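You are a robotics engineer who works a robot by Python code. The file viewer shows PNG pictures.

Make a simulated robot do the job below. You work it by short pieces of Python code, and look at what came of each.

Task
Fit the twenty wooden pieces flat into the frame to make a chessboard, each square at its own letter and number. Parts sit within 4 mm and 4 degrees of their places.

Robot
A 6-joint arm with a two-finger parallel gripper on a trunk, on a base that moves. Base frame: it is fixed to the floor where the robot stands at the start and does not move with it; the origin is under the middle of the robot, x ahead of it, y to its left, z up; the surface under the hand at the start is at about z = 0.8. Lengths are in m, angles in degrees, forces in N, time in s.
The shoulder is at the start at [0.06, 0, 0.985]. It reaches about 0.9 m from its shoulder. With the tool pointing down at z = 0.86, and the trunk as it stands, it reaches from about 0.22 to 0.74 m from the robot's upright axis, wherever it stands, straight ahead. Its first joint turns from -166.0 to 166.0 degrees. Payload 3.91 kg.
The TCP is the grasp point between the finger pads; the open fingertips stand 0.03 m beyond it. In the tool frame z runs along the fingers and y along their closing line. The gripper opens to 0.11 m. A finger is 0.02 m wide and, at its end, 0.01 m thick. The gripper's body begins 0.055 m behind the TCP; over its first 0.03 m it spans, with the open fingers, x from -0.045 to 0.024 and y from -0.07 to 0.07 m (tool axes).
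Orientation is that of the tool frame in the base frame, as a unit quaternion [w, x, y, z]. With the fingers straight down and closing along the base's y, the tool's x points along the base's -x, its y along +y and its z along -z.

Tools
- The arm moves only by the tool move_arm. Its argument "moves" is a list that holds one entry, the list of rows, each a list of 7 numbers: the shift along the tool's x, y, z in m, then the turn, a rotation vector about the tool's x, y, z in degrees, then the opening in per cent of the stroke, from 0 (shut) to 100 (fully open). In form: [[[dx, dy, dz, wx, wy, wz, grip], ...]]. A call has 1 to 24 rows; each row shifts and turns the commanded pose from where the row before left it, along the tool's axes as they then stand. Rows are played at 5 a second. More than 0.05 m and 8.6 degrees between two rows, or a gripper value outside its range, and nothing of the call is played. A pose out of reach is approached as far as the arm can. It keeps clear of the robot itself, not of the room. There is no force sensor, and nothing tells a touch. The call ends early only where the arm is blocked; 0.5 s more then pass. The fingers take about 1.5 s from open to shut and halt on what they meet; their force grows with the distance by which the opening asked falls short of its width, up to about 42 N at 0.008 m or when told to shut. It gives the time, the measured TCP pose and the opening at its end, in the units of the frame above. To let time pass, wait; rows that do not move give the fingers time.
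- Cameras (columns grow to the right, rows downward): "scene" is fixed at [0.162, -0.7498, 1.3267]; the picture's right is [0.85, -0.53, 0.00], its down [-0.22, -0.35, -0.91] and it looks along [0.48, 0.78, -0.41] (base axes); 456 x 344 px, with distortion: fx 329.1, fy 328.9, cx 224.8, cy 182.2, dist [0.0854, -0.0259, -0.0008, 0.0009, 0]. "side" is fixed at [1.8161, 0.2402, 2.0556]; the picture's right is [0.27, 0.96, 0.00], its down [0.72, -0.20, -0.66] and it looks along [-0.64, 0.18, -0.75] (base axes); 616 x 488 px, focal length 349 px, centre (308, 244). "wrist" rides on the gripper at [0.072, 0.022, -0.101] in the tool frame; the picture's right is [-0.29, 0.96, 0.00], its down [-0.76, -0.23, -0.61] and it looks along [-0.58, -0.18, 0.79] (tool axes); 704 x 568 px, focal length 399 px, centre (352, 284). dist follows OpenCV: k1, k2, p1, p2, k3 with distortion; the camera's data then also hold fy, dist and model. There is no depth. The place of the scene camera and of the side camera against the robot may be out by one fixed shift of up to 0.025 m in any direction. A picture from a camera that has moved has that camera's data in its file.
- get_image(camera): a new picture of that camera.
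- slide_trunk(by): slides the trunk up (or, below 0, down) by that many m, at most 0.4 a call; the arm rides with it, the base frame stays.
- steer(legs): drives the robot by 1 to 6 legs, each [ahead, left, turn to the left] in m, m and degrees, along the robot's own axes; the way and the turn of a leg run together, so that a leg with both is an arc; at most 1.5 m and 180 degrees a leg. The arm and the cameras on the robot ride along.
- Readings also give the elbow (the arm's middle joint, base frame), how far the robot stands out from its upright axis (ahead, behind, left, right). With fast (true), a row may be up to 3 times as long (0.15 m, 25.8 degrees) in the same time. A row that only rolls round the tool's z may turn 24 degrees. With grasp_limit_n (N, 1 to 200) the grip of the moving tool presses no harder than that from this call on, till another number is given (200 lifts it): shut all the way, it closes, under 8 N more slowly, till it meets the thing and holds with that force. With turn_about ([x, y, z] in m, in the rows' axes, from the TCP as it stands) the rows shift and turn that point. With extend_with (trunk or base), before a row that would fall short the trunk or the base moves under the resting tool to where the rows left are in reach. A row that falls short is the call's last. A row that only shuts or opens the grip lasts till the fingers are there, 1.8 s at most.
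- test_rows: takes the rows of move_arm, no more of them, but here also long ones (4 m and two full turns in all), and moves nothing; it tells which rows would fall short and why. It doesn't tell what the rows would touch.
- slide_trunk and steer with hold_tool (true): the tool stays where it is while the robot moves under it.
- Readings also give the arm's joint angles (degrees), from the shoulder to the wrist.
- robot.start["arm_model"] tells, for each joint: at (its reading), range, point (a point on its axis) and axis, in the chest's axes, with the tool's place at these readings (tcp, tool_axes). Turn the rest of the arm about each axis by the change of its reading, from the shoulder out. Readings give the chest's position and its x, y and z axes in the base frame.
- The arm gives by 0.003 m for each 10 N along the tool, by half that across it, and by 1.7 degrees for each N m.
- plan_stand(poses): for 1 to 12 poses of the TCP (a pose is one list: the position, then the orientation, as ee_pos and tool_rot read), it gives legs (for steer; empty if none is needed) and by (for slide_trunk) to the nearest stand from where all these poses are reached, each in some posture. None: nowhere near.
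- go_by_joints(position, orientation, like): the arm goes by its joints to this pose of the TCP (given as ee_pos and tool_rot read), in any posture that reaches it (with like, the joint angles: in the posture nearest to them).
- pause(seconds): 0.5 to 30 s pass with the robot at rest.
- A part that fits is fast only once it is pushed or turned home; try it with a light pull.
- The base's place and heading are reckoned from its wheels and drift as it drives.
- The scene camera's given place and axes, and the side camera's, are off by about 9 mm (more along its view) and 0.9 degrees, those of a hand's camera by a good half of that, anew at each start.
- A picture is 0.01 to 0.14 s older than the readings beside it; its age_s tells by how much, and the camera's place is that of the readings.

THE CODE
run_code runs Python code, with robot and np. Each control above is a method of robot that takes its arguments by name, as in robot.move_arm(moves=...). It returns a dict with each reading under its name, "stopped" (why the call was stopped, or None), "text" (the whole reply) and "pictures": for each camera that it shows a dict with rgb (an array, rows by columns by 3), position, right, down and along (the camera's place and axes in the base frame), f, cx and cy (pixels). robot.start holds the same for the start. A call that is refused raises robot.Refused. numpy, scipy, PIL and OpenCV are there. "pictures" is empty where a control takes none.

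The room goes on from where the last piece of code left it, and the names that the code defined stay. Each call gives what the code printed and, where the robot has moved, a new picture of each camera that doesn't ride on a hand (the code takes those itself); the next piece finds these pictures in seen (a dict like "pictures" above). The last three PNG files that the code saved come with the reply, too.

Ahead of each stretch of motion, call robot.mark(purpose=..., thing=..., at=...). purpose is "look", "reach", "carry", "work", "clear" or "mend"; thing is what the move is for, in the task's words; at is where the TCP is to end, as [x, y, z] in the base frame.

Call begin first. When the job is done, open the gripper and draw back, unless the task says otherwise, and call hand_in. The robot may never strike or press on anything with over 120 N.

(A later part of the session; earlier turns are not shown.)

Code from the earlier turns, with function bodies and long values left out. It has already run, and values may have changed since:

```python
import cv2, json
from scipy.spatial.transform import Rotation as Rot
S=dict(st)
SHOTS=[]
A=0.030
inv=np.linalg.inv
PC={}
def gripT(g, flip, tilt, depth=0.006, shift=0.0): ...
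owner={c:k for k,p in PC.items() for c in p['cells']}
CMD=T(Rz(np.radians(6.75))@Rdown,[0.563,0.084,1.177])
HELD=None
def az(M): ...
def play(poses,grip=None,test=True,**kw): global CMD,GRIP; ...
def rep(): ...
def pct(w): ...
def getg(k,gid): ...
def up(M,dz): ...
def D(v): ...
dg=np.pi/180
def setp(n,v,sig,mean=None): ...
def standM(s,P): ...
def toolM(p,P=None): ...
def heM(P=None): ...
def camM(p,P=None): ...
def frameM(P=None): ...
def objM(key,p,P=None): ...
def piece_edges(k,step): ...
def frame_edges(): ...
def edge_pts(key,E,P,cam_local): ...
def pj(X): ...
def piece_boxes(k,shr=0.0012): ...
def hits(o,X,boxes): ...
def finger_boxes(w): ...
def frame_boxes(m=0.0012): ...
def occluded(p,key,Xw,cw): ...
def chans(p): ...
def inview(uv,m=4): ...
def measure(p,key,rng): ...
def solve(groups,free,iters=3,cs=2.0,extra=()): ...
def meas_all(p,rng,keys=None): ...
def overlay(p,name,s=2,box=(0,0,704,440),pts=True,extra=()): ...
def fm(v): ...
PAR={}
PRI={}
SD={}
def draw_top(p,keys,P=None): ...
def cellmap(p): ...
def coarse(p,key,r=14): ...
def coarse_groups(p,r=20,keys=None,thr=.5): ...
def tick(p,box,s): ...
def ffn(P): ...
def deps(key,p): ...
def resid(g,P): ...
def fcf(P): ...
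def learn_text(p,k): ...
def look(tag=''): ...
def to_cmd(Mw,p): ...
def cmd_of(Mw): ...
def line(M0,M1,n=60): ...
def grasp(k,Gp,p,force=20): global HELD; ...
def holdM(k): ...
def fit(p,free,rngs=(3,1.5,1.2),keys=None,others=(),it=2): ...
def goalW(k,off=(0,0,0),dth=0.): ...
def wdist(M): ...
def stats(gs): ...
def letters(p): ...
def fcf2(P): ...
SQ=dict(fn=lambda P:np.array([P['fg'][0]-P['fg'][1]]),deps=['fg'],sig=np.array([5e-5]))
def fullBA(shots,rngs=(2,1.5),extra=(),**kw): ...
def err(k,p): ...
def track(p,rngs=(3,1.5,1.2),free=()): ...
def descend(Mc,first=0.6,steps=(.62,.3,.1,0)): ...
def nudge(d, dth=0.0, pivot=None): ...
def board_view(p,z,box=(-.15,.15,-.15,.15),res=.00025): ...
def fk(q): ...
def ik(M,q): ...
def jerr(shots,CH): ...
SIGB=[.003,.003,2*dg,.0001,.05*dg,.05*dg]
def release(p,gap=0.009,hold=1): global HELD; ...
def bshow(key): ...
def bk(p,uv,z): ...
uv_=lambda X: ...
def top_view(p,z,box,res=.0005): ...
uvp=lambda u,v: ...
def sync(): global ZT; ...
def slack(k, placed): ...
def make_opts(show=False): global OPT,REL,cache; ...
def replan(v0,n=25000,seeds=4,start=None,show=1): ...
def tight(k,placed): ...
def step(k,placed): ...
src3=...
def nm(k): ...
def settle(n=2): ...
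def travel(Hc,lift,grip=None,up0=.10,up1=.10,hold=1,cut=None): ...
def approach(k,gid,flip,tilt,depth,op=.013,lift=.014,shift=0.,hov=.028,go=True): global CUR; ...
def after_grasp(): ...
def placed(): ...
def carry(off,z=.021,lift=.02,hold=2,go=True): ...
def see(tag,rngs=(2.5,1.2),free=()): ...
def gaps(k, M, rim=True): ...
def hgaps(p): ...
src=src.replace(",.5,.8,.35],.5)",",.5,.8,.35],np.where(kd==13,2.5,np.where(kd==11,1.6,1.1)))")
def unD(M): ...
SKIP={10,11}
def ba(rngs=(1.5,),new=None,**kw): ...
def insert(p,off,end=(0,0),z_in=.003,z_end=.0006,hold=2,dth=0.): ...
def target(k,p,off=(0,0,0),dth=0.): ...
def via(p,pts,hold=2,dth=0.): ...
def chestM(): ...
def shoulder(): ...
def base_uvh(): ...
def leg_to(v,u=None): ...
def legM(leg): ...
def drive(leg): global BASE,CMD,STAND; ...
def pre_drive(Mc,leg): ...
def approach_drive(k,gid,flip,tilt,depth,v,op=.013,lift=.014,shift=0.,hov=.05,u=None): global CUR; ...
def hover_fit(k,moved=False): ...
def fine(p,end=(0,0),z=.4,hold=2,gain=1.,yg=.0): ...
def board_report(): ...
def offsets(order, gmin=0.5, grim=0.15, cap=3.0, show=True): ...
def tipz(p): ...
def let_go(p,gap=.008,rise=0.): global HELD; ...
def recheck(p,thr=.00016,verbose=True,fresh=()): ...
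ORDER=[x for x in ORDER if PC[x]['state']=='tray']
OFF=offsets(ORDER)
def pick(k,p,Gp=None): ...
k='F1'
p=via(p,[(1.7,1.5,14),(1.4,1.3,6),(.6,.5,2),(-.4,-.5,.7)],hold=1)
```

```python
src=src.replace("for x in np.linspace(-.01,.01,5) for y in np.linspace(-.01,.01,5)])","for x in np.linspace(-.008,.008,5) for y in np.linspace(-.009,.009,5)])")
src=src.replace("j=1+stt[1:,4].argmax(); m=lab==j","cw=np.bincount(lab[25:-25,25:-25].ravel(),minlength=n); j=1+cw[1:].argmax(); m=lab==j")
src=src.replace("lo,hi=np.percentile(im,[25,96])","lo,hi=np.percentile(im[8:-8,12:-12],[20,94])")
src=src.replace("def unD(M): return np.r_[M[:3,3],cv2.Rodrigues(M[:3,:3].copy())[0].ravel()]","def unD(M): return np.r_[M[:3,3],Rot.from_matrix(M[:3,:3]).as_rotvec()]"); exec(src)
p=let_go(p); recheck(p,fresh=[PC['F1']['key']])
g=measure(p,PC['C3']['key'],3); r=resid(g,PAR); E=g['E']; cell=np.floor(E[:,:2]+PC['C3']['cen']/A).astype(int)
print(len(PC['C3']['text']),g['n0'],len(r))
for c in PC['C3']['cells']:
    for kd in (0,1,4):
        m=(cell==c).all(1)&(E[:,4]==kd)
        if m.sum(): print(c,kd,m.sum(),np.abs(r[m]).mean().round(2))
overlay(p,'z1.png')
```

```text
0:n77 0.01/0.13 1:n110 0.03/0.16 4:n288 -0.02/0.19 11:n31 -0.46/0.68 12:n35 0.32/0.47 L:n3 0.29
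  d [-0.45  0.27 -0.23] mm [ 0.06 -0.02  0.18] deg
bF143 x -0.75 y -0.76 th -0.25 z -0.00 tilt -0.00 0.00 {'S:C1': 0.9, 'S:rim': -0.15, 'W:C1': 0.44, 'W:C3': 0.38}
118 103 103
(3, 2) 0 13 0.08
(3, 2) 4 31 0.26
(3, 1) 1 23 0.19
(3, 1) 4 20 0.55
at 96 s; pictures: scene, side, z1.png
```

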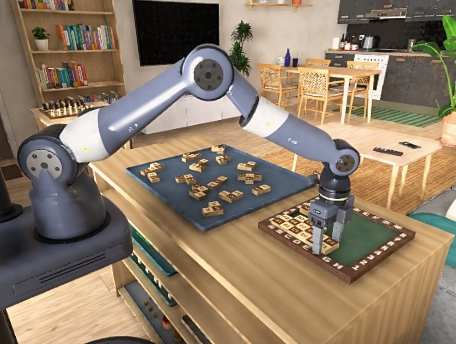

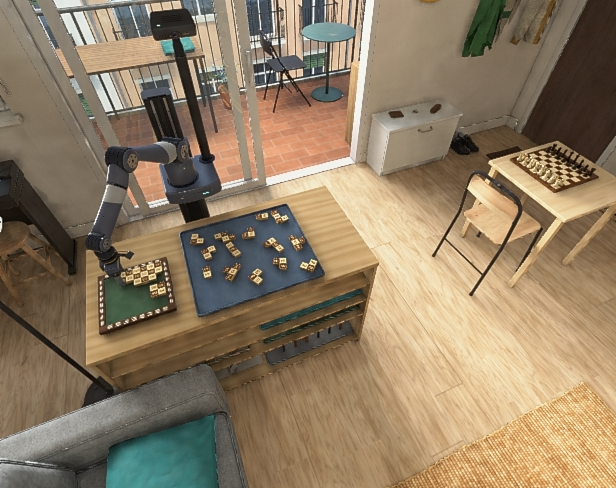

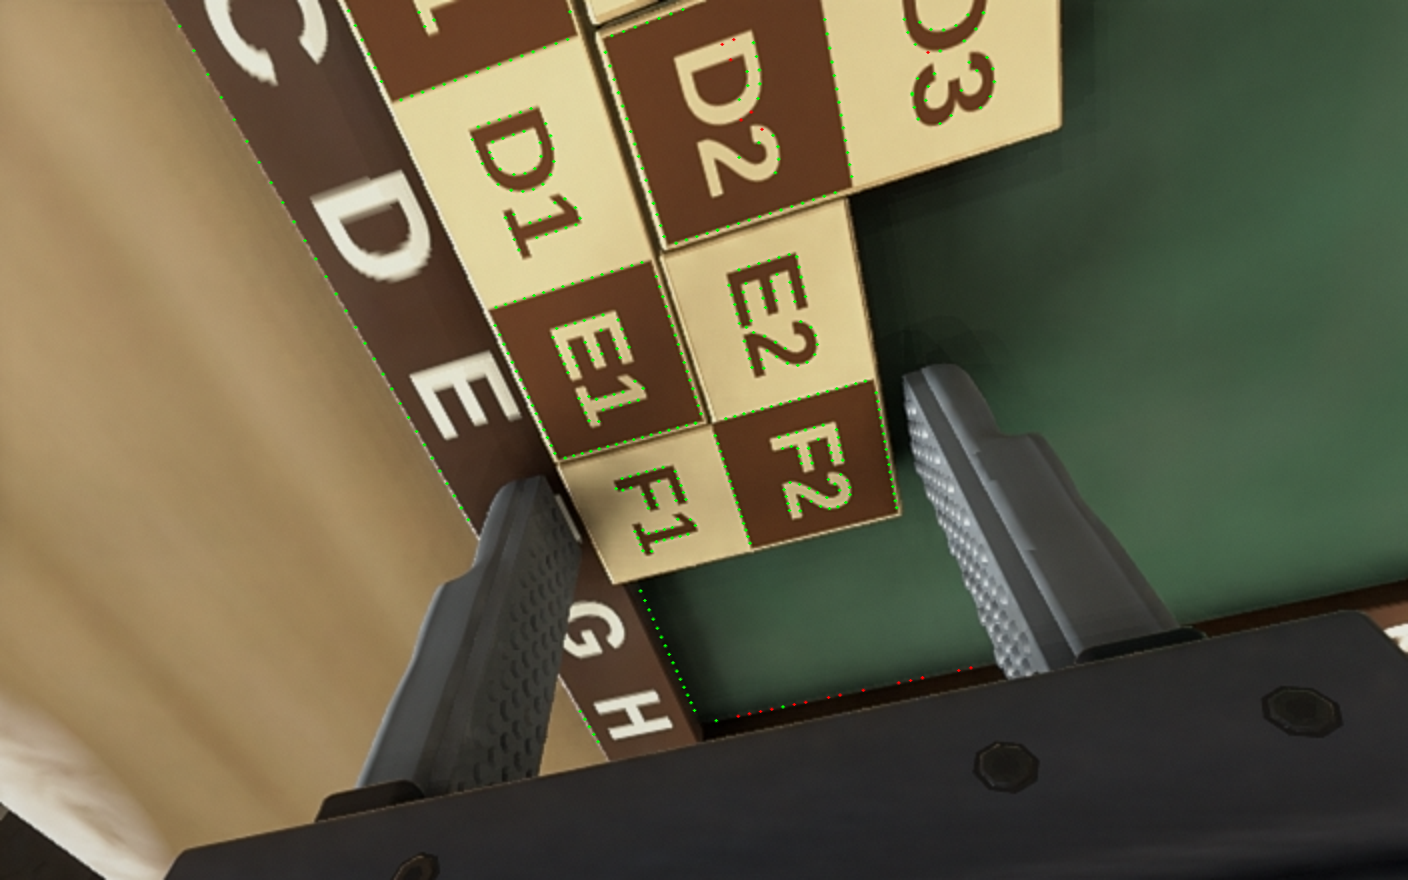

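```python
from scipy.optimize import minimize
def offsets(order,show=True):
    out={k:np.zeros(2) for k in order}; pos={k:i for i,k in enumerate(order)}; n=len(order); win={}
    for ax in(0,1):
        cons=[]
        for k,i in pos.items():
            sides=[[],[]]
            for sidx,s in enumerate((-1,1)):
                for cl in PC[k]['cells']:
                    nb=list(cl); nb[ax]+=s; nb=tuple(nb); j=owner.get(nb)
                    if j==k or (j in pos and pos[j]>i): continue
                    a=np.zeros(n); a[i]=-s
                    if j is None: g0=PAR['fg'][0]*1e3-119.5; lo=.1
                    elif j in pos: g0=1.; a[pos[j]]=s; lo=.5
                    else:
                        v=PAR[PC[j]['key']]; r_=(np.array(nb)+.5)*A-PC[j]['cen']; g0=1.+s*(v[ax]+v[2]*(r_[0] if ax else -r_[1]))*1e3-abs(v[2])*14; lo=.4
                    sides[sidx].append((a,g0,lo,j is None))
            cons.append((k,sides))
        def wins(x):
            W={}
            for k,sd in cons:
                if sd[0] and sd[1]: W[k]=(sum(min(a@x+g0 for a,g0,_,_ in s) for s in sd),any(r for s in sd for *_,r in s))
            return W
        def cost(x):
            c=.02*(x**2).sum()
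            for k,sd in cons:
                for s in sd:
                    for a,g0,lo,r in s: c+=4*max(0,lo-(a@x+g0))**2
                if sd[0] and sd[1]:
                    w=sum(-.1*np.log(sum(np.exp(-(a@x+g0)/.1) for a,g0,_,_ in s)) for s in sd); rim=any(r for s in sd for *_,r in s)
                    c+=np.exp(-(w-(1.0 if rim else 2.0))/.7)*(.5 if rim else 1)
                    c+=.05*(min(a@x+g0 for a,g0,_,_ in sd[0])-min(a@x+g0 for a,g0,_,_ in sd[1]))**2*(not rim)
            return c
        x=minimize(cost,np.zeros(n),method='BFGS').x
        for k,i in pos.items(): out[k][ax]=x[i]
        for k,w in wins(x).items(): win[(k,ax)]=round(float(w[0]),1)
    if show: print(' | '.join('%s %s w%s'%(k,out[k].round(2).tolist(),[win.get((k,0)),win.get((k,1))]) for k in order))
    return out
def update(n0):
    global ORDER,OFF
    ba(new=SHOTS[n0:],quiet=True); board_report(); ORDER=[x for x in ORDER if PC[x]['state']!='board']
    if ORDER: OFF=offsets(ORDER)
update(39)
p=approach('D5','EW@4',1,0,0.008,lift=.014)
overlay(p,'z1.png')
```

```text
bA125 x -0.41 y -0.56 th -0.11 z -0.03 tilt -0.00 0.01 {'E:B2': 0.4, 'E:C1': 0.94, 'N:B2': 1.06, 'S:rim': 0.18, 'W:rim': 0.35}
bC119 x -0.41 y -0.38 th -0.37 z -0.01 tilt -0.04 0.02 {'E:F1': 0.44, 'N:B2': 0.97, 'N:C3': 1.41, 'N:F1': 0.91, 'S:rim': 0.14, 'W:A1': 0.95}
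bB2_38 x -0.89 y -0.21 th 0.72 z -0.00 tilt 0.01 -0.00 {'E:C3': 1.25, 'N:C3': 0.88, 'S:A1': 1.06, 'S:C1': 0.97, 'W:A1': 0.4}
bC3_42 x -0.29 y 0.10 th -0.08 z 0.02 tilt 0.01 -0.01 {'E:F1': 0.45, 'S:B2': 0.87, 'S:C1': 1.41, 'W:B2': 1.25}
bA513 x -0.47 y 0.04 th -0.16 z -0.01 tilt 0.02 -0.00 {'W:rim': 0.26}
bF143 x -0.87 y -0.72 th -0.24 z 0.01 tilt -0.00 0.00 {'S:C1': 0.9, 'S:rim': -0.01, 'W:C1': 0.44, 'W:C3': 0.45}
D5 [0.1, 0.05] w[None, None] | G8 [0.54, 0.73] w[None, None] | A3 [-0.72, -0.22] w[0.5, 2.6] | F6 [0.44, 0.12] w[None, None] | B4 [-0.17, -0.11] w[2.6, 1.8] | H5 [0.25, 0.03] w[1.3, None] | A7 [-0.73, 0.73] w[None, 1.7] | G5 [0.75, 0.53] w[1.4, None] | D7 [-0.01, 0.74] w[3.3, None] | E7 [0.29, 0.39] w[2.4, 2.6] | B7 [-0.18, 0.36] w[2.4, 2.7] | H2 [0.73, 1.03] w[None, None] | G1 [0.0, -0.73] w[2.6, 2.8] | F3 [0.38, -0.27] w[2.6, 2.8]
finger room: rail 0.0415 pieces [(0.0095, 'H2'), (0.0999, 'F3')]
place wrist 0.655 pick wrist 0.545
rows 23 max wrist 0.606 lowest tip 0.842 j7 40
t 101.5 ee [0.5508, 0.4476, 0.8714] ee-cmd mm [-2.4 -2.8 -0.9] rot [-0.15  0.22  0.49] grip 0.0428 j [-44.5, 56.7, 0.0, 69.2, 0.2, 54.3, 39.9] chest [0.1537, 0.0187, 1.0736]
0:n84 0.07/0.21 1:n135 0.07/0.22 2:n45 -0.15/0.24 3:n114 -0.13/0.27
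0:n84 0.08/0.20 1:n136 0.07/0.17 2:n45 -0.23/0.33 3:n114 -0.14/0.28
text 152 d [-1.14  0.15  0.28] mm [ 0.05  0.17 -0.04] deg piece moved [0.16 0.04 0.02]
at 102 s; pictures: scene, side, z1.png
```

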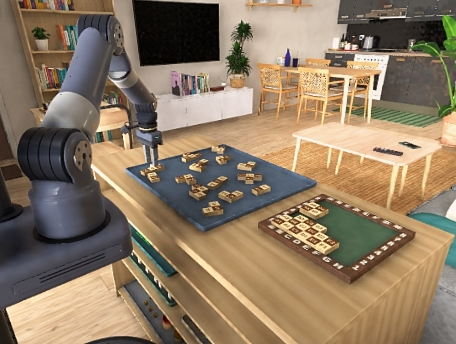

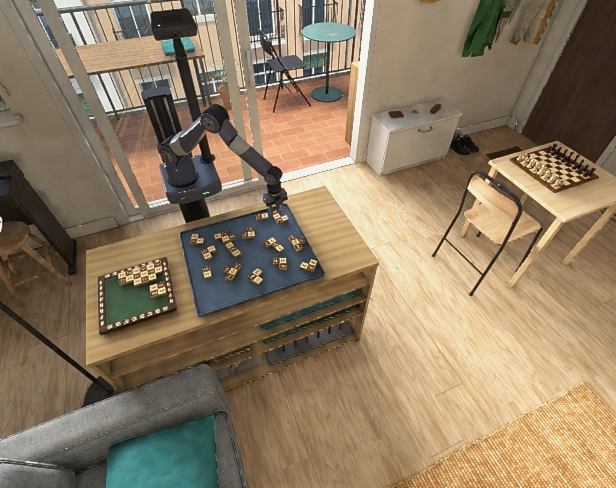

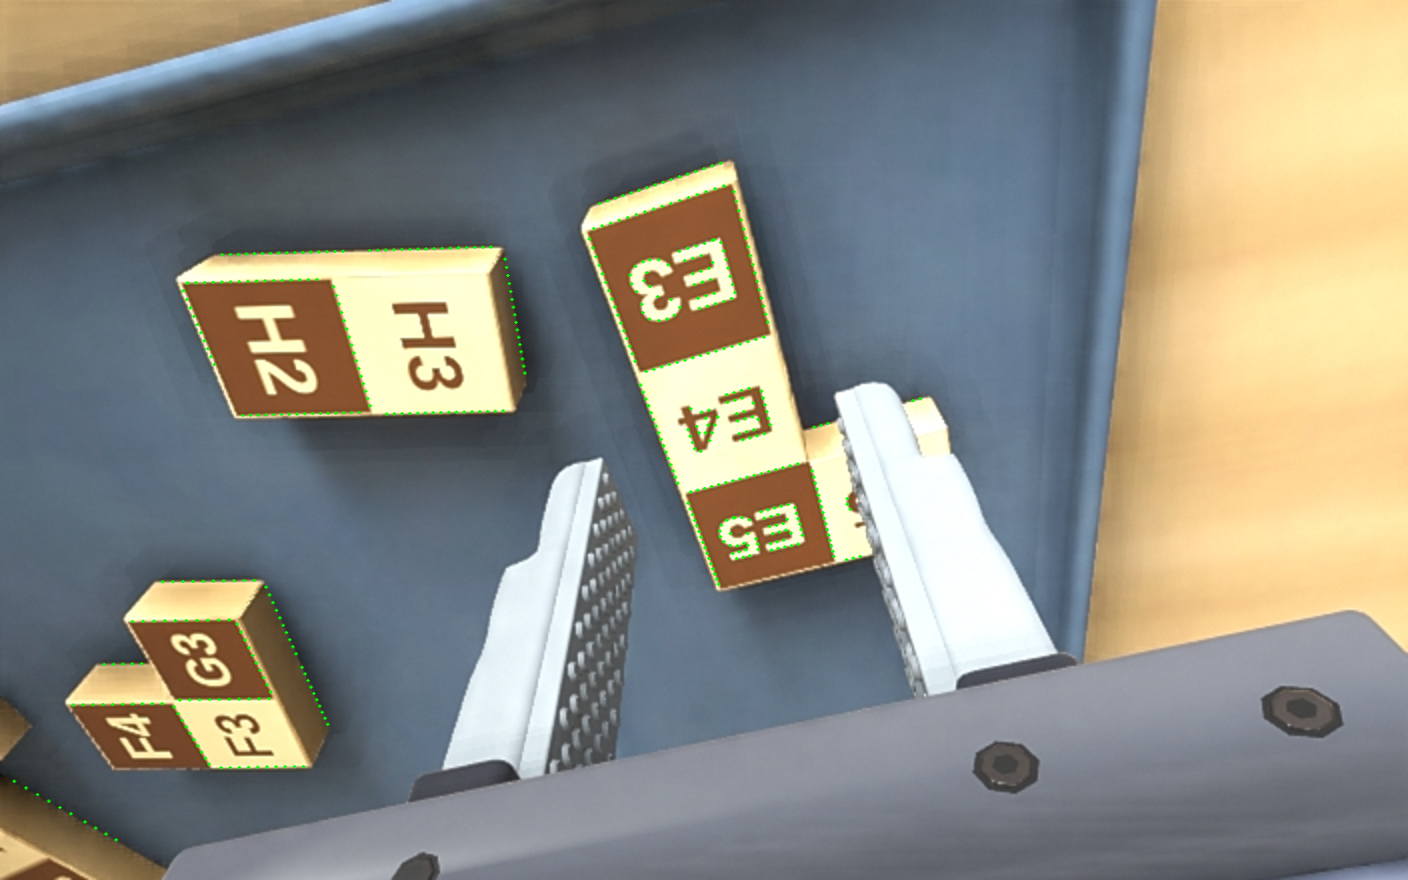

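```python
k='D5'; p=pick(k,p)
p=carry((0.0016,0.0016),z=.020); recheck(p); print(hgaps(p),tipz(p))
assert min(hgaps(p).values())>0.3
p=via(p,[(1.5,1.4,14),(1.2,1.1,6),(.6,.6,2),(.1,.15,.7)],hold=1); recheck(p); print(tipz(p))
overlay(p,'z1.png')
```

```text
correction in tool axes [ 0.88 -0.12 27.73] mm [-0.05 -0.17  0.02] deg
0:n66 -0.00/0.11 1:n128 -0.01/0.13 2:n20 -0.03/0.14 3:n79 -0.03/0.19 4:n149 -0.16/0.25
grip 0.0284 hold [-0.01  0.61  0.27] mm [-0.21  0.24 -0.05] deg d [-0.59  0.44  0.57] mm [ 0.16 -0.04 -0.03] deg
rows 23 max wrist 0.655 lowest tip 0.839 j7 -30
t 109.7 ee [0.8126, -0.2421, 0.8698] ee-cmd mm [-1.1 -1.   0.3] rot [-0.03  0.22  0.3 ] grip 0.0284 j [30.5, 74.4, 0.0, 32.4, -0.2, 73.0, -30.4] chest [0.1534, 0.0169, 1.0743]
0:n161 0.02/0.22 1:n189 -0.04/0.12 4:n622 -0.05/0.24 11:n43 -0.25/0.37 12:n46 0.35/0.52 L:n3 0.62
  ERR [ 1.1   1.02 19.33] mm [-0.19  0.05  0.05] deg | d [0.54 0.48 0.67] mm [-0.08  0.17 -0.06] deg | hold [-0.    0.64  0.28] mm [-0.23  0.21 -0.06] deg
{'S:F1': 2.55, 'W:C3': 2.36} 10.99
0:n156 0.01/0.19 1:n189 -0.03/0.12 4:n555 -0.07/0.25 11:n42 -0.35/0.52 12:n37 0.47/0.70 L:n3 0.66
  ERR [0.52 0.78 1.7 ] mm [-0.15  0.06  0.05] deg | d [-0.17  0.03 -0.3 ] mm [-0.12  0.3  -0.11] deg | hold [-0.01  0.61  0.32] mm [-0.24  0.23 -0.05] deg
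   {'S:F1': 2.32, 'W:C3': 1.78}
-6.7
at 111 s; pictures: scene, side, z1.png
```

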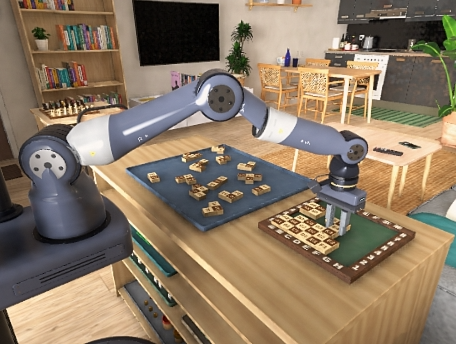

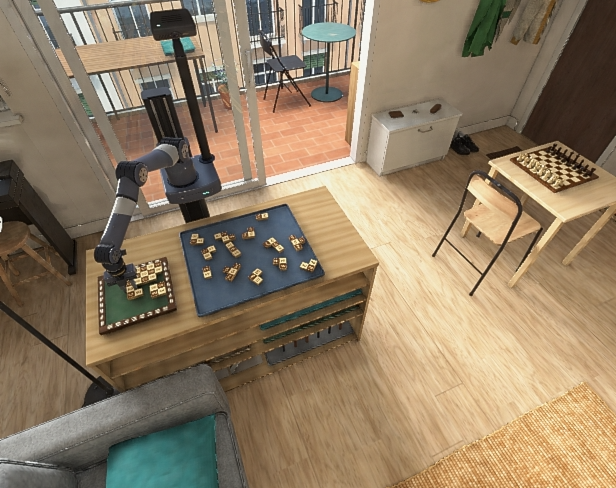

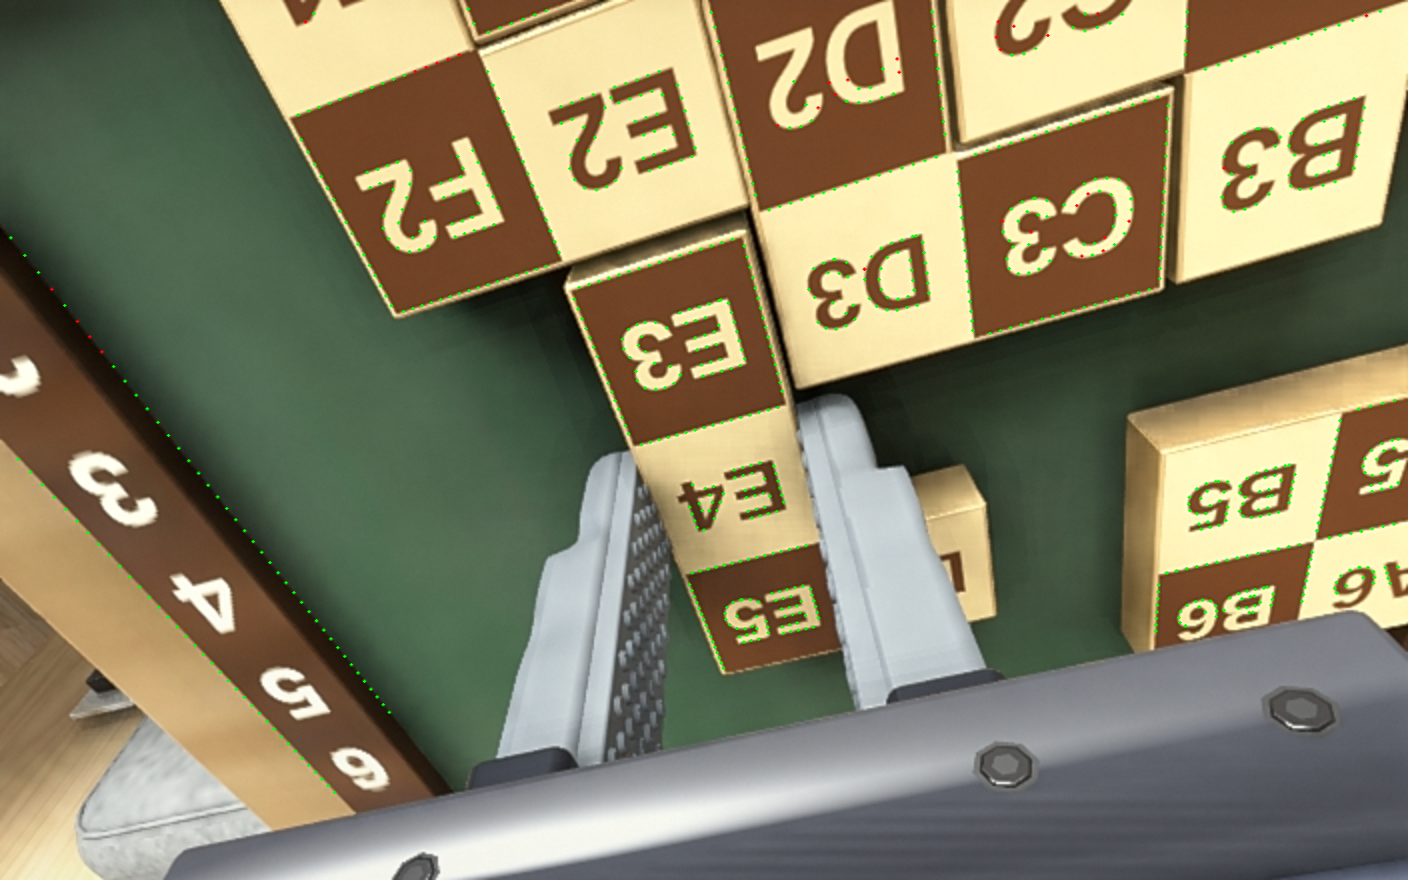

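```python
p=fine(p,(.05,.15),z=.4,hold=1,gain=.85)
```

```text
0:n154 0.01/0.21 1:n191 -0.05/0.14 4:n537 -0.08/0.27 11:n37 -0.35/0.52 12:n36 0.48/0.71 L:n3 0.68
  ERR [ 0.33 -0.59 -0.06] mm [-0.08  0.12  0.05] deg | d [ 0.68 -0.2   0.17] mm [-0.18  0.26 -0.1 ] deg | hold [-0.    0.61  0.32] mm [-0.21  0.23 -0.05] deg
   {'S:F1': 0.97, 'W:C3': 1.57}
at 111 s; pictures: scene, side
```

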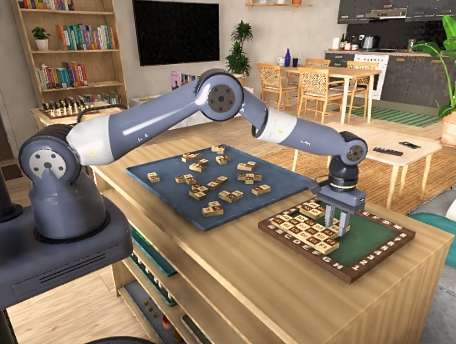

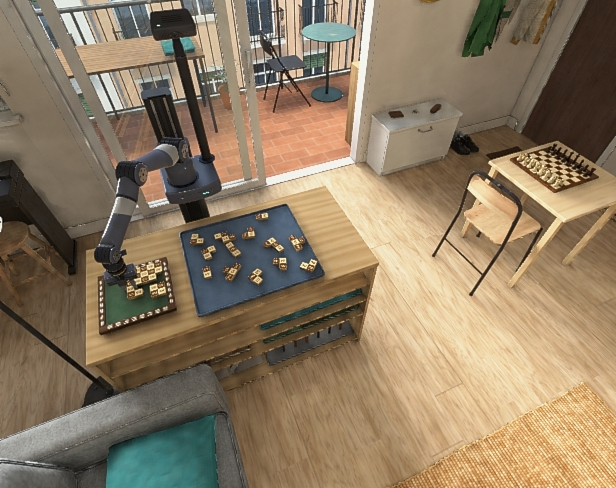

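```python
def dmean(p):
    ds=[PAR['d%d'%q['id']] for q in SHOTS if q['stand']==p['stand'] and q.get('held')==p['held'] and q['id']<=p['id'] and q['id']>p['id']-8 and np.linalg.norm(q['cmd'][:3,3]-p['cmd'][:3,3])<.06 and q['id'] not in SKIP]
    m=np.mean(ds,0); l=PAR['d%d'%p['id']]; w=len(ds)/(len(ds)+.35)
    return np.r_[(.8*m[:3]+.2*l[:3])*w,(.5*m[3:]+.5*l[3:])*w]
def target(k,p,off=(0,0,0),dth=0.):
    return inv(standM(p['stand'],PAR))@goalW(k,off,dth)@inv(holdM(k))@inv(D(dmean(p)))
def fine(p,end=(0,0),z=.4,hold=1,yg=0.):
    e=unD(inv(goalW(HELD))@standM(p['stand'],PAR)@CMD@D(np.r_[dmean(p)[:3],PAR['d%d'%p['id']][3:]])@holdM(HELD))
    d=np.array([end[0],end[1],z])*1e-3-e[:3]; print('nudge',(d*1e3).round(2))
    Mc=nudge(d,-yg*e[5]); play([Mc]*(1+hold)); q=see('fine '+HELD); print('  ',hgaps(q)); return q
p=fine(p,(.05,.15),z=.4,hold=2)
```

```text
nudge [-0.04  0.43  0.45]
0:n154 -0.00/0.18 1:n187 -0.04/0.13 4:n540 -0.09/0.28 11:n37 -0.32/0.47 12:n37 0.47/0.70 L:n3 0.66
  ERR [0.64 0.61 0.01] mm [-0.13  0.11  0.05] deg | d [-0.11 -0.53  0.55] mm [-0.14  0.31 -0.1 ] deg | hold [-0.    0.6   0.33] mm [-0.22  0.26 -0.05] deg
   {'S:F1': 2.16, 'W:C3': 1.89}
at 112 s; pictures: scene, side
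```

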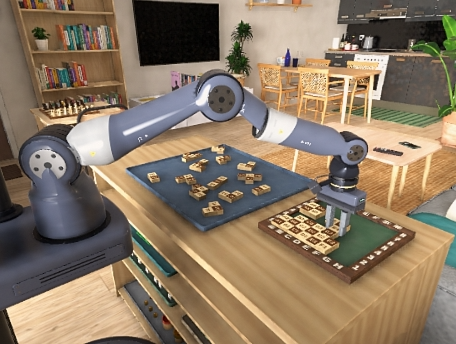

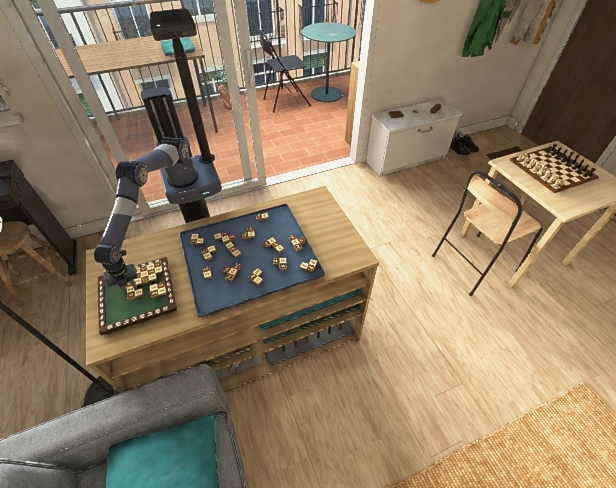

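```python
p=let_go(p); recheck(p,fresh=[PC['D5']['key']]); update(44)
p=approach('A3','EW@3.5',1,0,0.006,lift=.015)
overlay(p,'z1.png')
```

```text
0:n171 0.00/0.21 1:n187 -0.05/0.15 4:n540 -0.07/0.28 11:n36 -0.25/0.36 12:n37 0.52/0.77 L:n3 0.66
  d [-0.15  0.05  0.69] mm [ 0.13  0.01 -0.1 ] deg
bD550 x 0.57 y 0.65 th 0.08 z -0.05 tilt -0.02 0.01 {'S:F1': 2.22, 'W:C3': 1.85}
bA125 x -0.46 y -0.52 th -0.11 z -0.05 tilt -0.01 -0.00 {'E:B2': 0.49, 'E:C1': 0.92, 'N:B2': 1.0, 'S:rim': 0.27, 'W:rim': 0.35}
bC119 x -0.50 y -0.34 th -0.35 z -0.00 tilt -0.03 0.03 {'E:F1': 0.33, 'N:B2': 0.92, 'N:C3': 1.41, 'N:F1': 0.89, 'S:rim': 0.25, 'W:A1': 0.92}
bB2_38 x -0.85 y -0.24 th 0.74 z -0.12 tilt 0.03 -0.00 {'E:C3': 1.02, 'N:C3': 0.94, 'S:A1': 0.99, 'S:C1': 0.92, 'W:A1': 0.49}
bC3_42 x -0.41 y 0.13 th -0.18 z 0.08 tilt 0.04 0.02 {'E:D5': 1.79, 'E:F1': 0.44, 'S:B2': 0.93, 'S:C1': 1.41, 'W:B2': 1.02}
bA513 x -0.50 y 0.05 th -0.16 z -0.05 tilt 0.04 -0.01 {'W:rim': 0.29}
bF143 x -1.06 y -0.68 th -0.20 z 0.10 tilt 0.00 0.03 {'N:D5': 2.23, 'S:C1': 0.88, 'S:rim': 0.1, 'W:C1': 0.33, 'W:C3': 0.44}
bD550 x 0.43 y 0.69 th 0.06 z -0.02 tilt -0.00 0.00 {'S:F1': 2.24, 'W:C3': 1.79}
G8 [0.56, 0.79] w[None, None] | A3 [-0.76, -0.19] w[0.6, 2.5] | F6 [0.45, 0.54] w[None, None] | B4 [-0.05, 0.09] w[2.9, 1.7] | H5 [0.32, 0.22] w[1.3, None] | A7 [-0.77, 0.8] w[None, 1.7] | G5 [0.82, 0.72] w[1.4, None] | D7 [-0.02, 0.82] w[3.3, None] | E7 [0.28, 0.68] w[2.5, 2.1] | B7 [-0.2, 0.67] w[2.4, 2.1] | H2 [0.8, 1.14] w[None, None] | G1 [-0.0, -0.77] w[2.8, 3.0] | F3 [0.58, -0.05] w[2.3, 3.2]
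finger room: rail 0.0395 pieces [(0.0332, 'B4'), (0.0643, 'E7')]
place wrist 0.590 pick wrist 0.595
rows 14 max wrist 0.653 lowest tip 0.844 j7 0
t 116.4 ee [0.8058, 0.0739, 0.8752] ee-cmd mm [-0.7 -2.2  0.9] rot [-0.14  0.12  0.41] grip 0.0433 j [2.0, 63.4, 0.0, 54.6, -0.1, 62.0, 0.1] chest [0.1532, 0.0168, 1.0746]
0:n75 -0.07/0.12 1:n117 -0.11/0.21 2:n45 -0.12/0.17 3:n52 0.02/0.24 4:n61 0.01/0.15 10:n14 -0.70/1.03 L:n3 0.22
0:n75 -0.02/0.13 1:n117 -0.04/0.14 2:n45 -0.01/0.10 3:n52 0.13/0.22 4:n61 0.01/0.19 10:n12 -0.54/0.80 L:n3 0.24
text 79 d [-0.31 -1.17  0.36] mm [ 0.05  0.06 -0.1 ] deg piece moved [ 0.05  0.19 -0.15]
at 116 s; pictures: scene, side, z1.png
```

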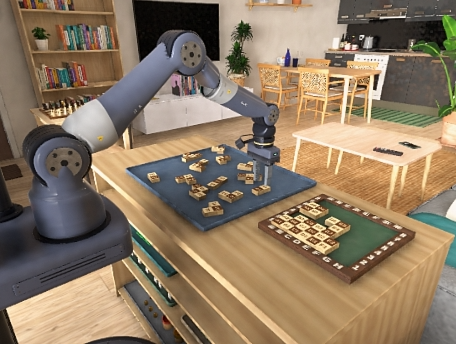

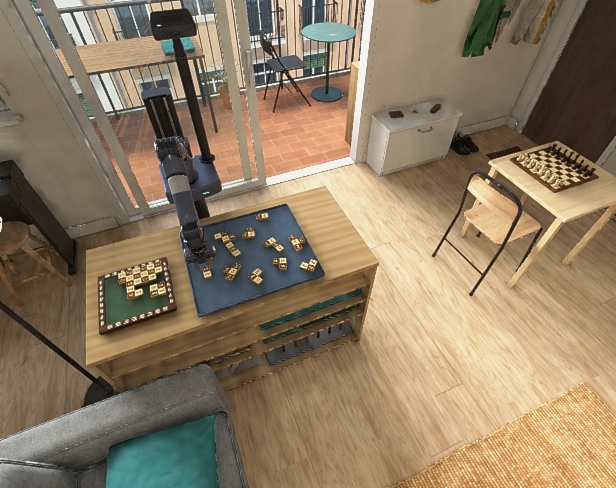

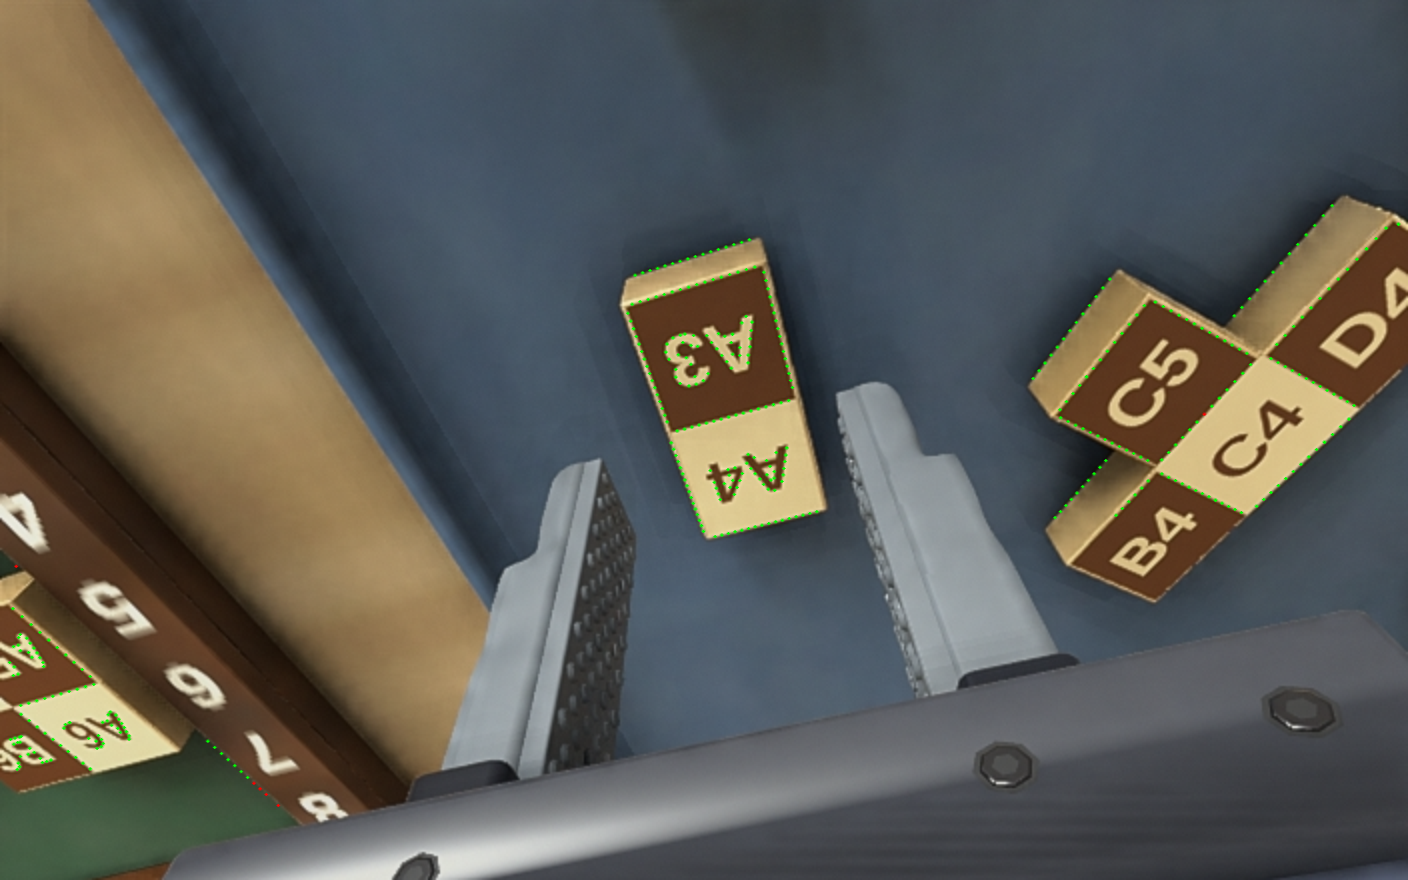

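```python
k='A3'; CUR['g']=getg(k,'EW@4'); CUR['Gp']=gripT(CUR['g'],1,0,.006); p=pick(k,p)
p=carry((-0.0018,-0.0002),z=.019); recheck(p); print(hgaps(p),tipz(p))
overlay(p,'z1.png')
```

```text
correction in tool axes [-14.79   1.31  27.62] mm [-0.06 -0.06  0.25] deg
0:n51 -0.03/0.13 1:n124 -0.05/0.16 2:n24 0.01/0.04 3:n39 -0.08/0.15 4:n85 0.04/0.18 10:n8 -0.34/0.50 L:n2 0.15
grip 0.0283 hold [0.01 0.1  0.19] mm [-0.14  0.2   0.18] deg d [-0.2  -0.62  0.46] mm [ 0.16 -0.01  0.11] deg
rows 12 max wrist 0.610 lowest tip 0.841 j7 -19
t 122.1 ee [0.7978, -0.121, 0.87] ee-cmd mm [-1.1 -2.3 -0.7] rot [0.03 0.28 0.06] grip 0.0282 j [20.6, 65.0, 0.0, 52.0, -0.2, 62.9, -20.0] chest [0.1534, 0.0174, 1.0751]
0:n182 0.07/0.13 1:n209 0.05/0.13 4:n742 0.01/0.21 11:n21 -0.28/0.42 12:n39 -0.42/0.62 L:n1 0.14
  ERR [-0.89 -0.21 17.57] mm [-0.35 -0.15 -0.27] deg | d [ 0.14 -0.91  1.13] mm [0.02 0.18 0.22] deg | hold [ 0.05  0.3  -0.17] mm [-0.3   0.06  0.14] deg
{'E:B2': 0.55, 'N:A5': 1.37, 'S:A1': 1.16, 'W:rim': -0.12} 11.62
at 122 s; pictures: scene, side, z1.png
```

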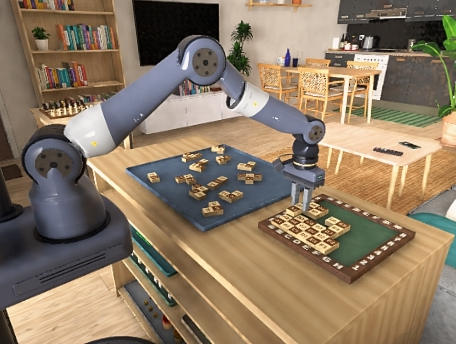

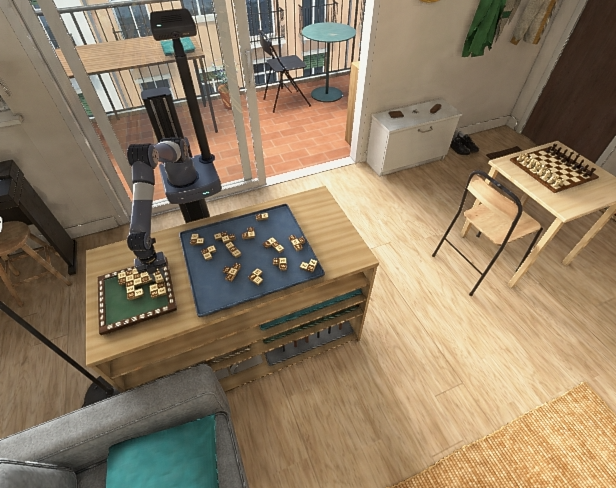

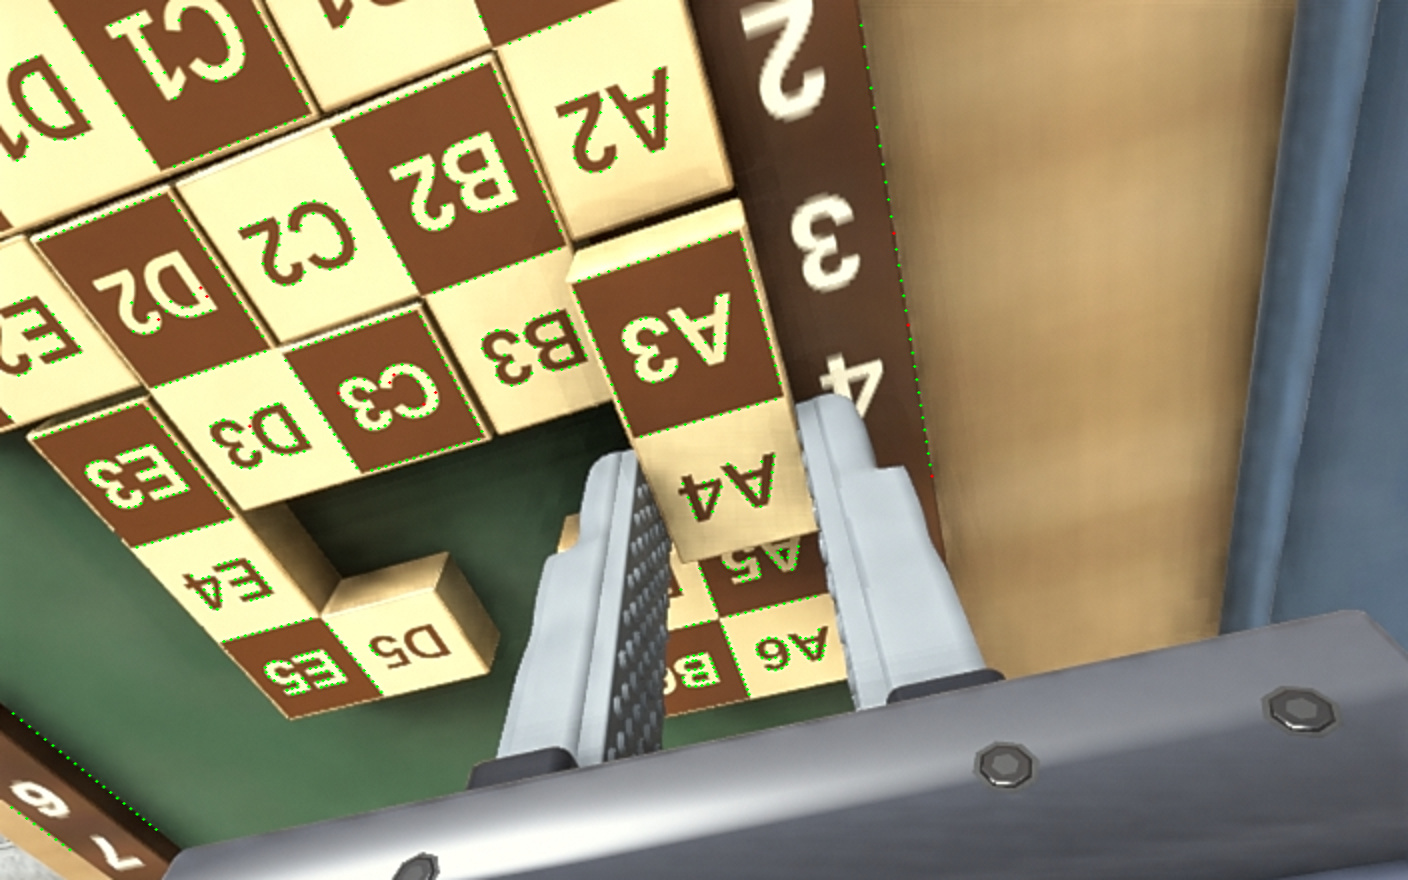

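```python
p=via(p,[(-1.7,-.2,16),(-1.7,-.2,14),(-1.6,-.2,11.5),(0.0,-.2,10.6)],hold=1); recheck(p); print(hgaps(p))
```

```text
0:n185 0.05/0.16 1:n210 0.03/0.16 4:n710 -0.02/0.28 11:n4 -0.33/0.49 12:n37 -0.54/0.80 L:n1 0.13
  ERR [-0.03 -0.32 11.31] mm [ 0.3  -0.12  0.2 ] deg | d [ 0.32 -0.55  0.09] mm [ 0.14 -0.13 -0.03] deg | hold [ 0.05  0.29 -0.14] mm [-0.27  0.07  0.14] deg
   {'E:B2': -0.31, 'N:A5': 1.25, 'S:A1': 1.19, 'W:rim': 0.77}
moved B2 by 0.47 mm: bB2_38 x -0.85 y -0.24 th 0.74 z -0.12 tilt 0.03 -0.00 -> bB2_54 x -0.42 y -0.32 th 0.06 z -0.06 tilt 0.03 -0.02
{'E:B2': 0.45, 'N:A5': 1.25, 'S:A1': 1.18, 'W:rim': 0.82}
at 123 s; pictures: scene, side
```

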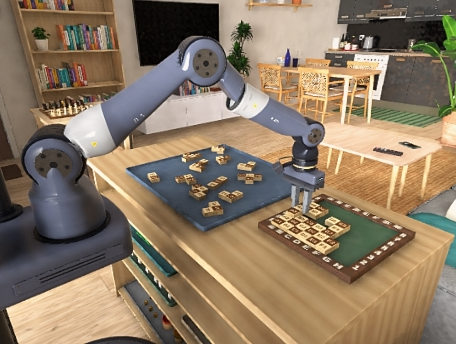

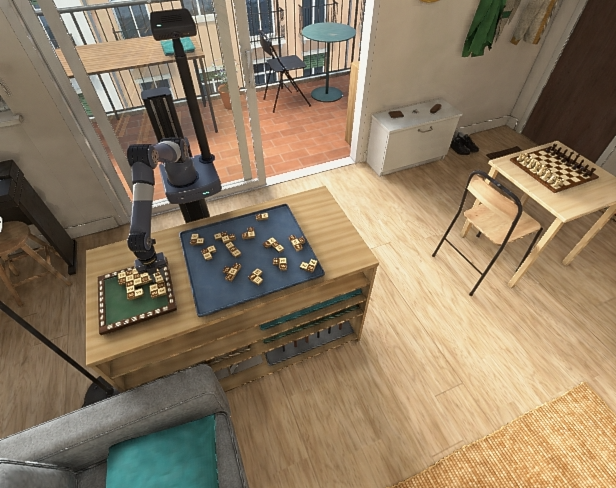

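```python
p=via(p,[(0.05,-.25,8.5),(0.05,-.25,6),(-.2,-.25,2.5),(-.7,-.3,.7)],hold=1); recheck(p); print(hgaps(p),tipz(p))
```

```text
0:n185 0.04/0.15 1:n217 0.04/0.15 4:n673 -0.02/0.23 11:n10 -0.40/0.60 12:n29 -0.36/0.54 L:n1 0.11
  ERR [-0.56 -0.2   0.6 ] mm [-0.06  0.06 -0.11] deg | d [ 0.08 -0.83  0.53] mm [-0.01  0.04  0.11] deg | hold [ 0.06  0.29 -0.14] mm [-0.25  0.07  0.13] deg
   {'E:B2': 1.17, 'N:A5': 1.31, 'S:A1': 1.29, 'W:rim': 0.23}
{'E:B2': 1.17, 'N:A5': 1.31, 'S:A1': 1.29, 'W:rim': 0.23} -5.25
at 124 s; pictures: scene, side
```

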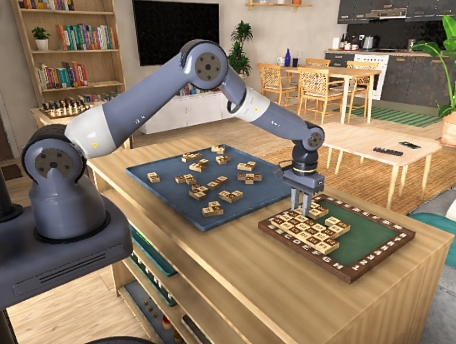

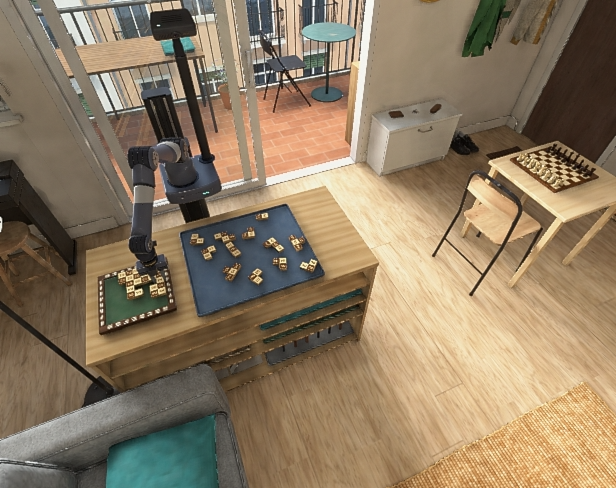

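```python
p=let_go(p); recheck(p,fresh=[PC['A3']['key']])
src3=src3.replace("gb=.0005; q=PC[k]","gb=.0003; q=PC[k]"); exec(src3[src3.index('def gaps'):])
ba(new=SHOTS[51:],quiet=True); board_report(); print(PAR['fg']*1e3)
def tight(k,placed):
    s=slack(k,placed); c=0;n=0
    for a,b in(s[:2],s[2:]):
        if a and b: c+=1.3 if 'r' in(a,b) else 2.0; n+='r' not in(a,b)
    return c+(1.5 if n==2 else 0)
make_opts(); ORDER=replan(0.0,n=12000,seeds=6,show=3)
```

```text
0:n188 0.04/0.14 1:n231 0.03/0.14 4:n688 -0.04/0.24 11:n9 -0.32/0.48 12:n22 -0.54/0.79 L:n1 0.13
  d [-0.31 -0.04  0.97] mm [-0.03  0.15  0.1 ] deg
bA356 x -0.56 y -0.09 th -0.12 z -0.03 tilt -0.01 -0.00 {'E:B2': 1.15, 'N:A5': 1.19, 'S:A1': 1.42, 'W:rim': 0.24}
bA125 x -0.47 y -0.57 th -0.11 z -0.05 tilt -0.00 -0.00 {'E:B2': 0.67, 'E:C1': 0.49, 'N:A3': 1.03, 'N:B2': 0.83, 'S:rim': 0.03, 'W:rim': 0.15}
bC119 x -0.52 y -0.36 th -0.34 z -0.02 tilt -0.03 0.04 {'E:F1': -0.08, 'N:B2': 0.37, 'N:C3': 1.06, 'N:F1': 0.5, 'S:rim': 0.04, 'W:A1': 0.5}
bA356 x -0.57 y -0.11 th -0.11 z -0.02 tilt -0.01 -0.00 {'E:B2': 0.81, 'N:A5': 0.81, 'S:A1': 1.03, 'W:rim': 0.05}
bB2_54 x -0.34 y -0.33 th 0.04 z 0.00 tilt -0.01 -0.04 {'E:C3': 0.32, 'N:C3': 1.1, 'S:A1': 0.83, 'S:C1': 0.37, 'W:A1': 0.67, 'W:A3': 0.81}
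bC3_42 x -0.46 y 0.17 th -0.19 z 0.00 tilt 0.01 0.04 {'E:D5': 1.43, 'E:F1': 0.06, 'S:B2': 1.1, 'S:C1': 1.06, 'W:B2': 0.33}
bA513 x -0.49 y 0.06 th -0.16 z -0.03 tilt 0.05 0.00 {'S:A3': 0.81, 'W:rim': 0.09}
bF143 x -1.11 y -0.68 th -0.21 z 0.11 tilt 0.00 0.03 {'N:D5': 1.82, 'S:C1': 0.5, 'S:rim': -0.1, 'W:C1': -0.08, 'W:C3': 0.06}
bD550 x 0.43 y 0.69 th 0.02 z 0.01 tilt -0.04 0.01 {'S:F1': 1.83, 'W:C3': 1.42}
[120.36951246 119.99663269  -7.85176651  25.60001418  20.40672784   0.        ]
[61.54, 61.54, 61.56, 61.58, 61.58, 62.43]
B4 NS@3 60 1 0 0.0 -0.02 51 -113 DROP  ['p', 'p', 'p', 'p']
A7 EW@7 30 1 0 -0.02 -0.02 -78 -16   ['r', None, 'p', 'r']
D7 NS@4 60 1 16 0.14 -0.24 66 -100   ['p', None, None, 'r']
E7 NS@6 30 0 0 -0.24 -0.24 -67 79   ['p', None, 'p', 'p']
B7 EW@6 60 1 0 -0.24 -0.24 -140 -4 DROP  ['p', 'p', 'p', 'p']
F6 NS@7 30 1 20 0.22 -0.2 -34 -113   ['p', None, None, 'p']
H5 NS@8 90 0 0 -0.2 -0.2 -74 70   ['p', 'r', None, None]
G5 EW@4 60 1 0 0.12 -0.04 33 -33   ['p', 'r', None, 'p']
G8 EW@7 30 1 0 0.08 -0.2 116 -16 DROP  ['p', 'r', 'p', 'r']
H2 EW@2.5 30 1 0 -0.2 -0.2 -23 -23   [None, 'r', None, 'p']
G1 NS@7 60 0 0 -0.2 -0.2 -47 68   ['p', 'r', 'r', 'p']
F3 NS@6 60 1 0 -0.2 -0.2 53 -106 DROP  ['p', 'p', 'p', 'p']

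B4 NS@3 60 1 0 0.0 -0.02 51 -113 DROP  ['p', 'p', 'p', 'p']
A7 EW@7 30 1 0 -0.02 -0.02 -78 -16   ['r', None, 'p', 'r']
D7 NS@4 60 1 16 0.14 -0.24 66 -100   ['p', None, None, 'r']
E7 NS@6 30 0 0 -0.24 -0.24 -67 79   ['p', None, 'p', 'p']
B7 EW@6 60 1 0 -0.24 -0.24 -140 -4 DROP  ['p', 'p', 'p', 'p']
F6 NS@7 30 1 20 0.22 -0.2 -34 -113   ['p', None, None, 'p']
H5 NS@8 90 0 0 -0.2 -0.2 -74 70   ['p', 'r', None, None]
G5 EW@4 60 1 0 0.12 -0.04 33 -33   ['p', 'r', None, 'p']
G8 EW@7 30 1 0 0.08 -0.2 116 -16 DROP  ['p', 'r', 'p', 'r']
H2 EW@2.5 30 1 0 -0.2 -0.2 -23 -23   [None, 'r', None, 'p']
G1 NS@7 60 0 0 -0.2 -0.2 -47 68   ['p', 'r', 'r', 'p']
F3 NS@6 60 1 0 -0.2 -0.2 53 -106 DROP  ['p', 'p', 'p', 'p']

B4 NS@3 60 1 0 0.0 -0.02 51 -113 DROP  ['p', 'p', 'p', 'p']
A7 EW@7 30 1 0 -0.02 -0.02 -78 -16   ['r', None, 'p', 'r']
D7 NS@4 60 1 16 0.14 -0.24 66 -100   ['p', None, None, 'r']
E7 NS@6 30 0 0 -0.24 -0.24 -67 79   ['p', None, 'p', 'p']
F6 NS@7 30 1 20 0.22 -0.2 -34 -113   ['p', None, None, 'p']
B7 EW@6 60 1 0 -0.2 -0.2 -143 -8 DROP  ['p', 'p', 'p', 'p']
H5 NS@8 90 0 0 -0.2 -0.2 -74 70   ['p', 'r', None, None]
G5 EW@4 60 1 0 0.12 -0.04 33 -33   ['p', 'r', None, 'p']
G8 EW@7 30 1 0 0.08 -0.2 116 -16 DROP  ['p', 'r', 'p', 'r']
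H2 EW@2.5 30 1 0 -0.2 -0.2 -23 -23   [None, 'r', None, 'p']
G1 NS@7 60 0 0 -0.2 -0.2 -47 68   ['p', 'r', 'r', 'p']
F3 NS@6 60 1 0 -0.2 -0.2 53 -106 DROP  ['p', 'p', 'p', 'p']
at 125 s; pictures: scene, side
```

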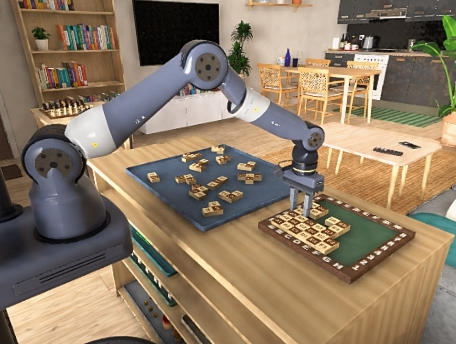

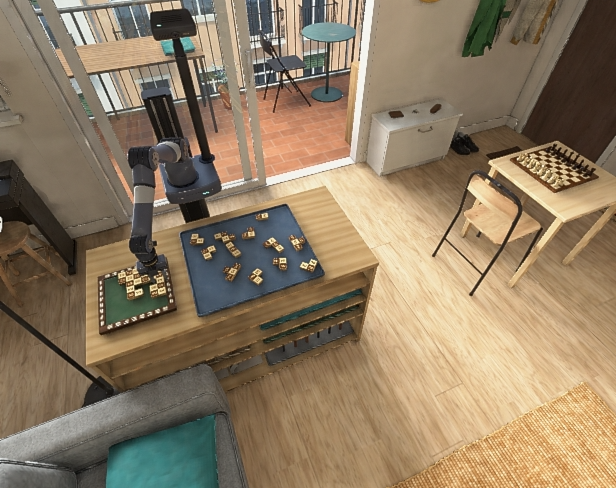

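```python
SQ['sig']=np.array([1e-4]); PAR['fg'][:2]=.1203; ba(new=[],quiet=True); print(PAR['fg']*1e3)
p=approach('B4','NS@3',1,0,0.0055,lift=.013)
overlay(p,'z1.png')
```

```text
[120.35790615 120.00980057  -7.85130944  25.60097745  20.39915631   0.        ]
finger room: rail 0.1205 pieces [(0.0434, 'D7'), (0.0713, 'H5')]
place wrist 0.641 pick wrist 0.633
rows 13 max wrist 0.632 lowest tip 0.845 j7 51
t 128.3 ee [0.8257, 0.1735, 0.8731] ee-cmd mm [-2.5 -1.4 -1.8] rot [-0.1   0.16  0.51] grip 0.0735 j [-6.9, 69.2, 0.0, 42.5, 0.1, 68.4, 51.0] chest [0.154, 0.0168, 1.075]
0:n75 -0.13/0.29 1:n140 -0.06/0.21 2:n33 -0.15/0.38 3:n78 0.06/0.25
0:n75 -0.16/0.26 1:n140 -0.03/0.15 2:n31 0.00/0.26 3:n78 0.06/0.21
text 198 d [ 1.09 -0.11  1.16] mm [ 0.23 -0.03 -0.1 ] deg piece moved [0.02 0.17 0.06]
at 128 s; pictures: scene, side, z1.png
```

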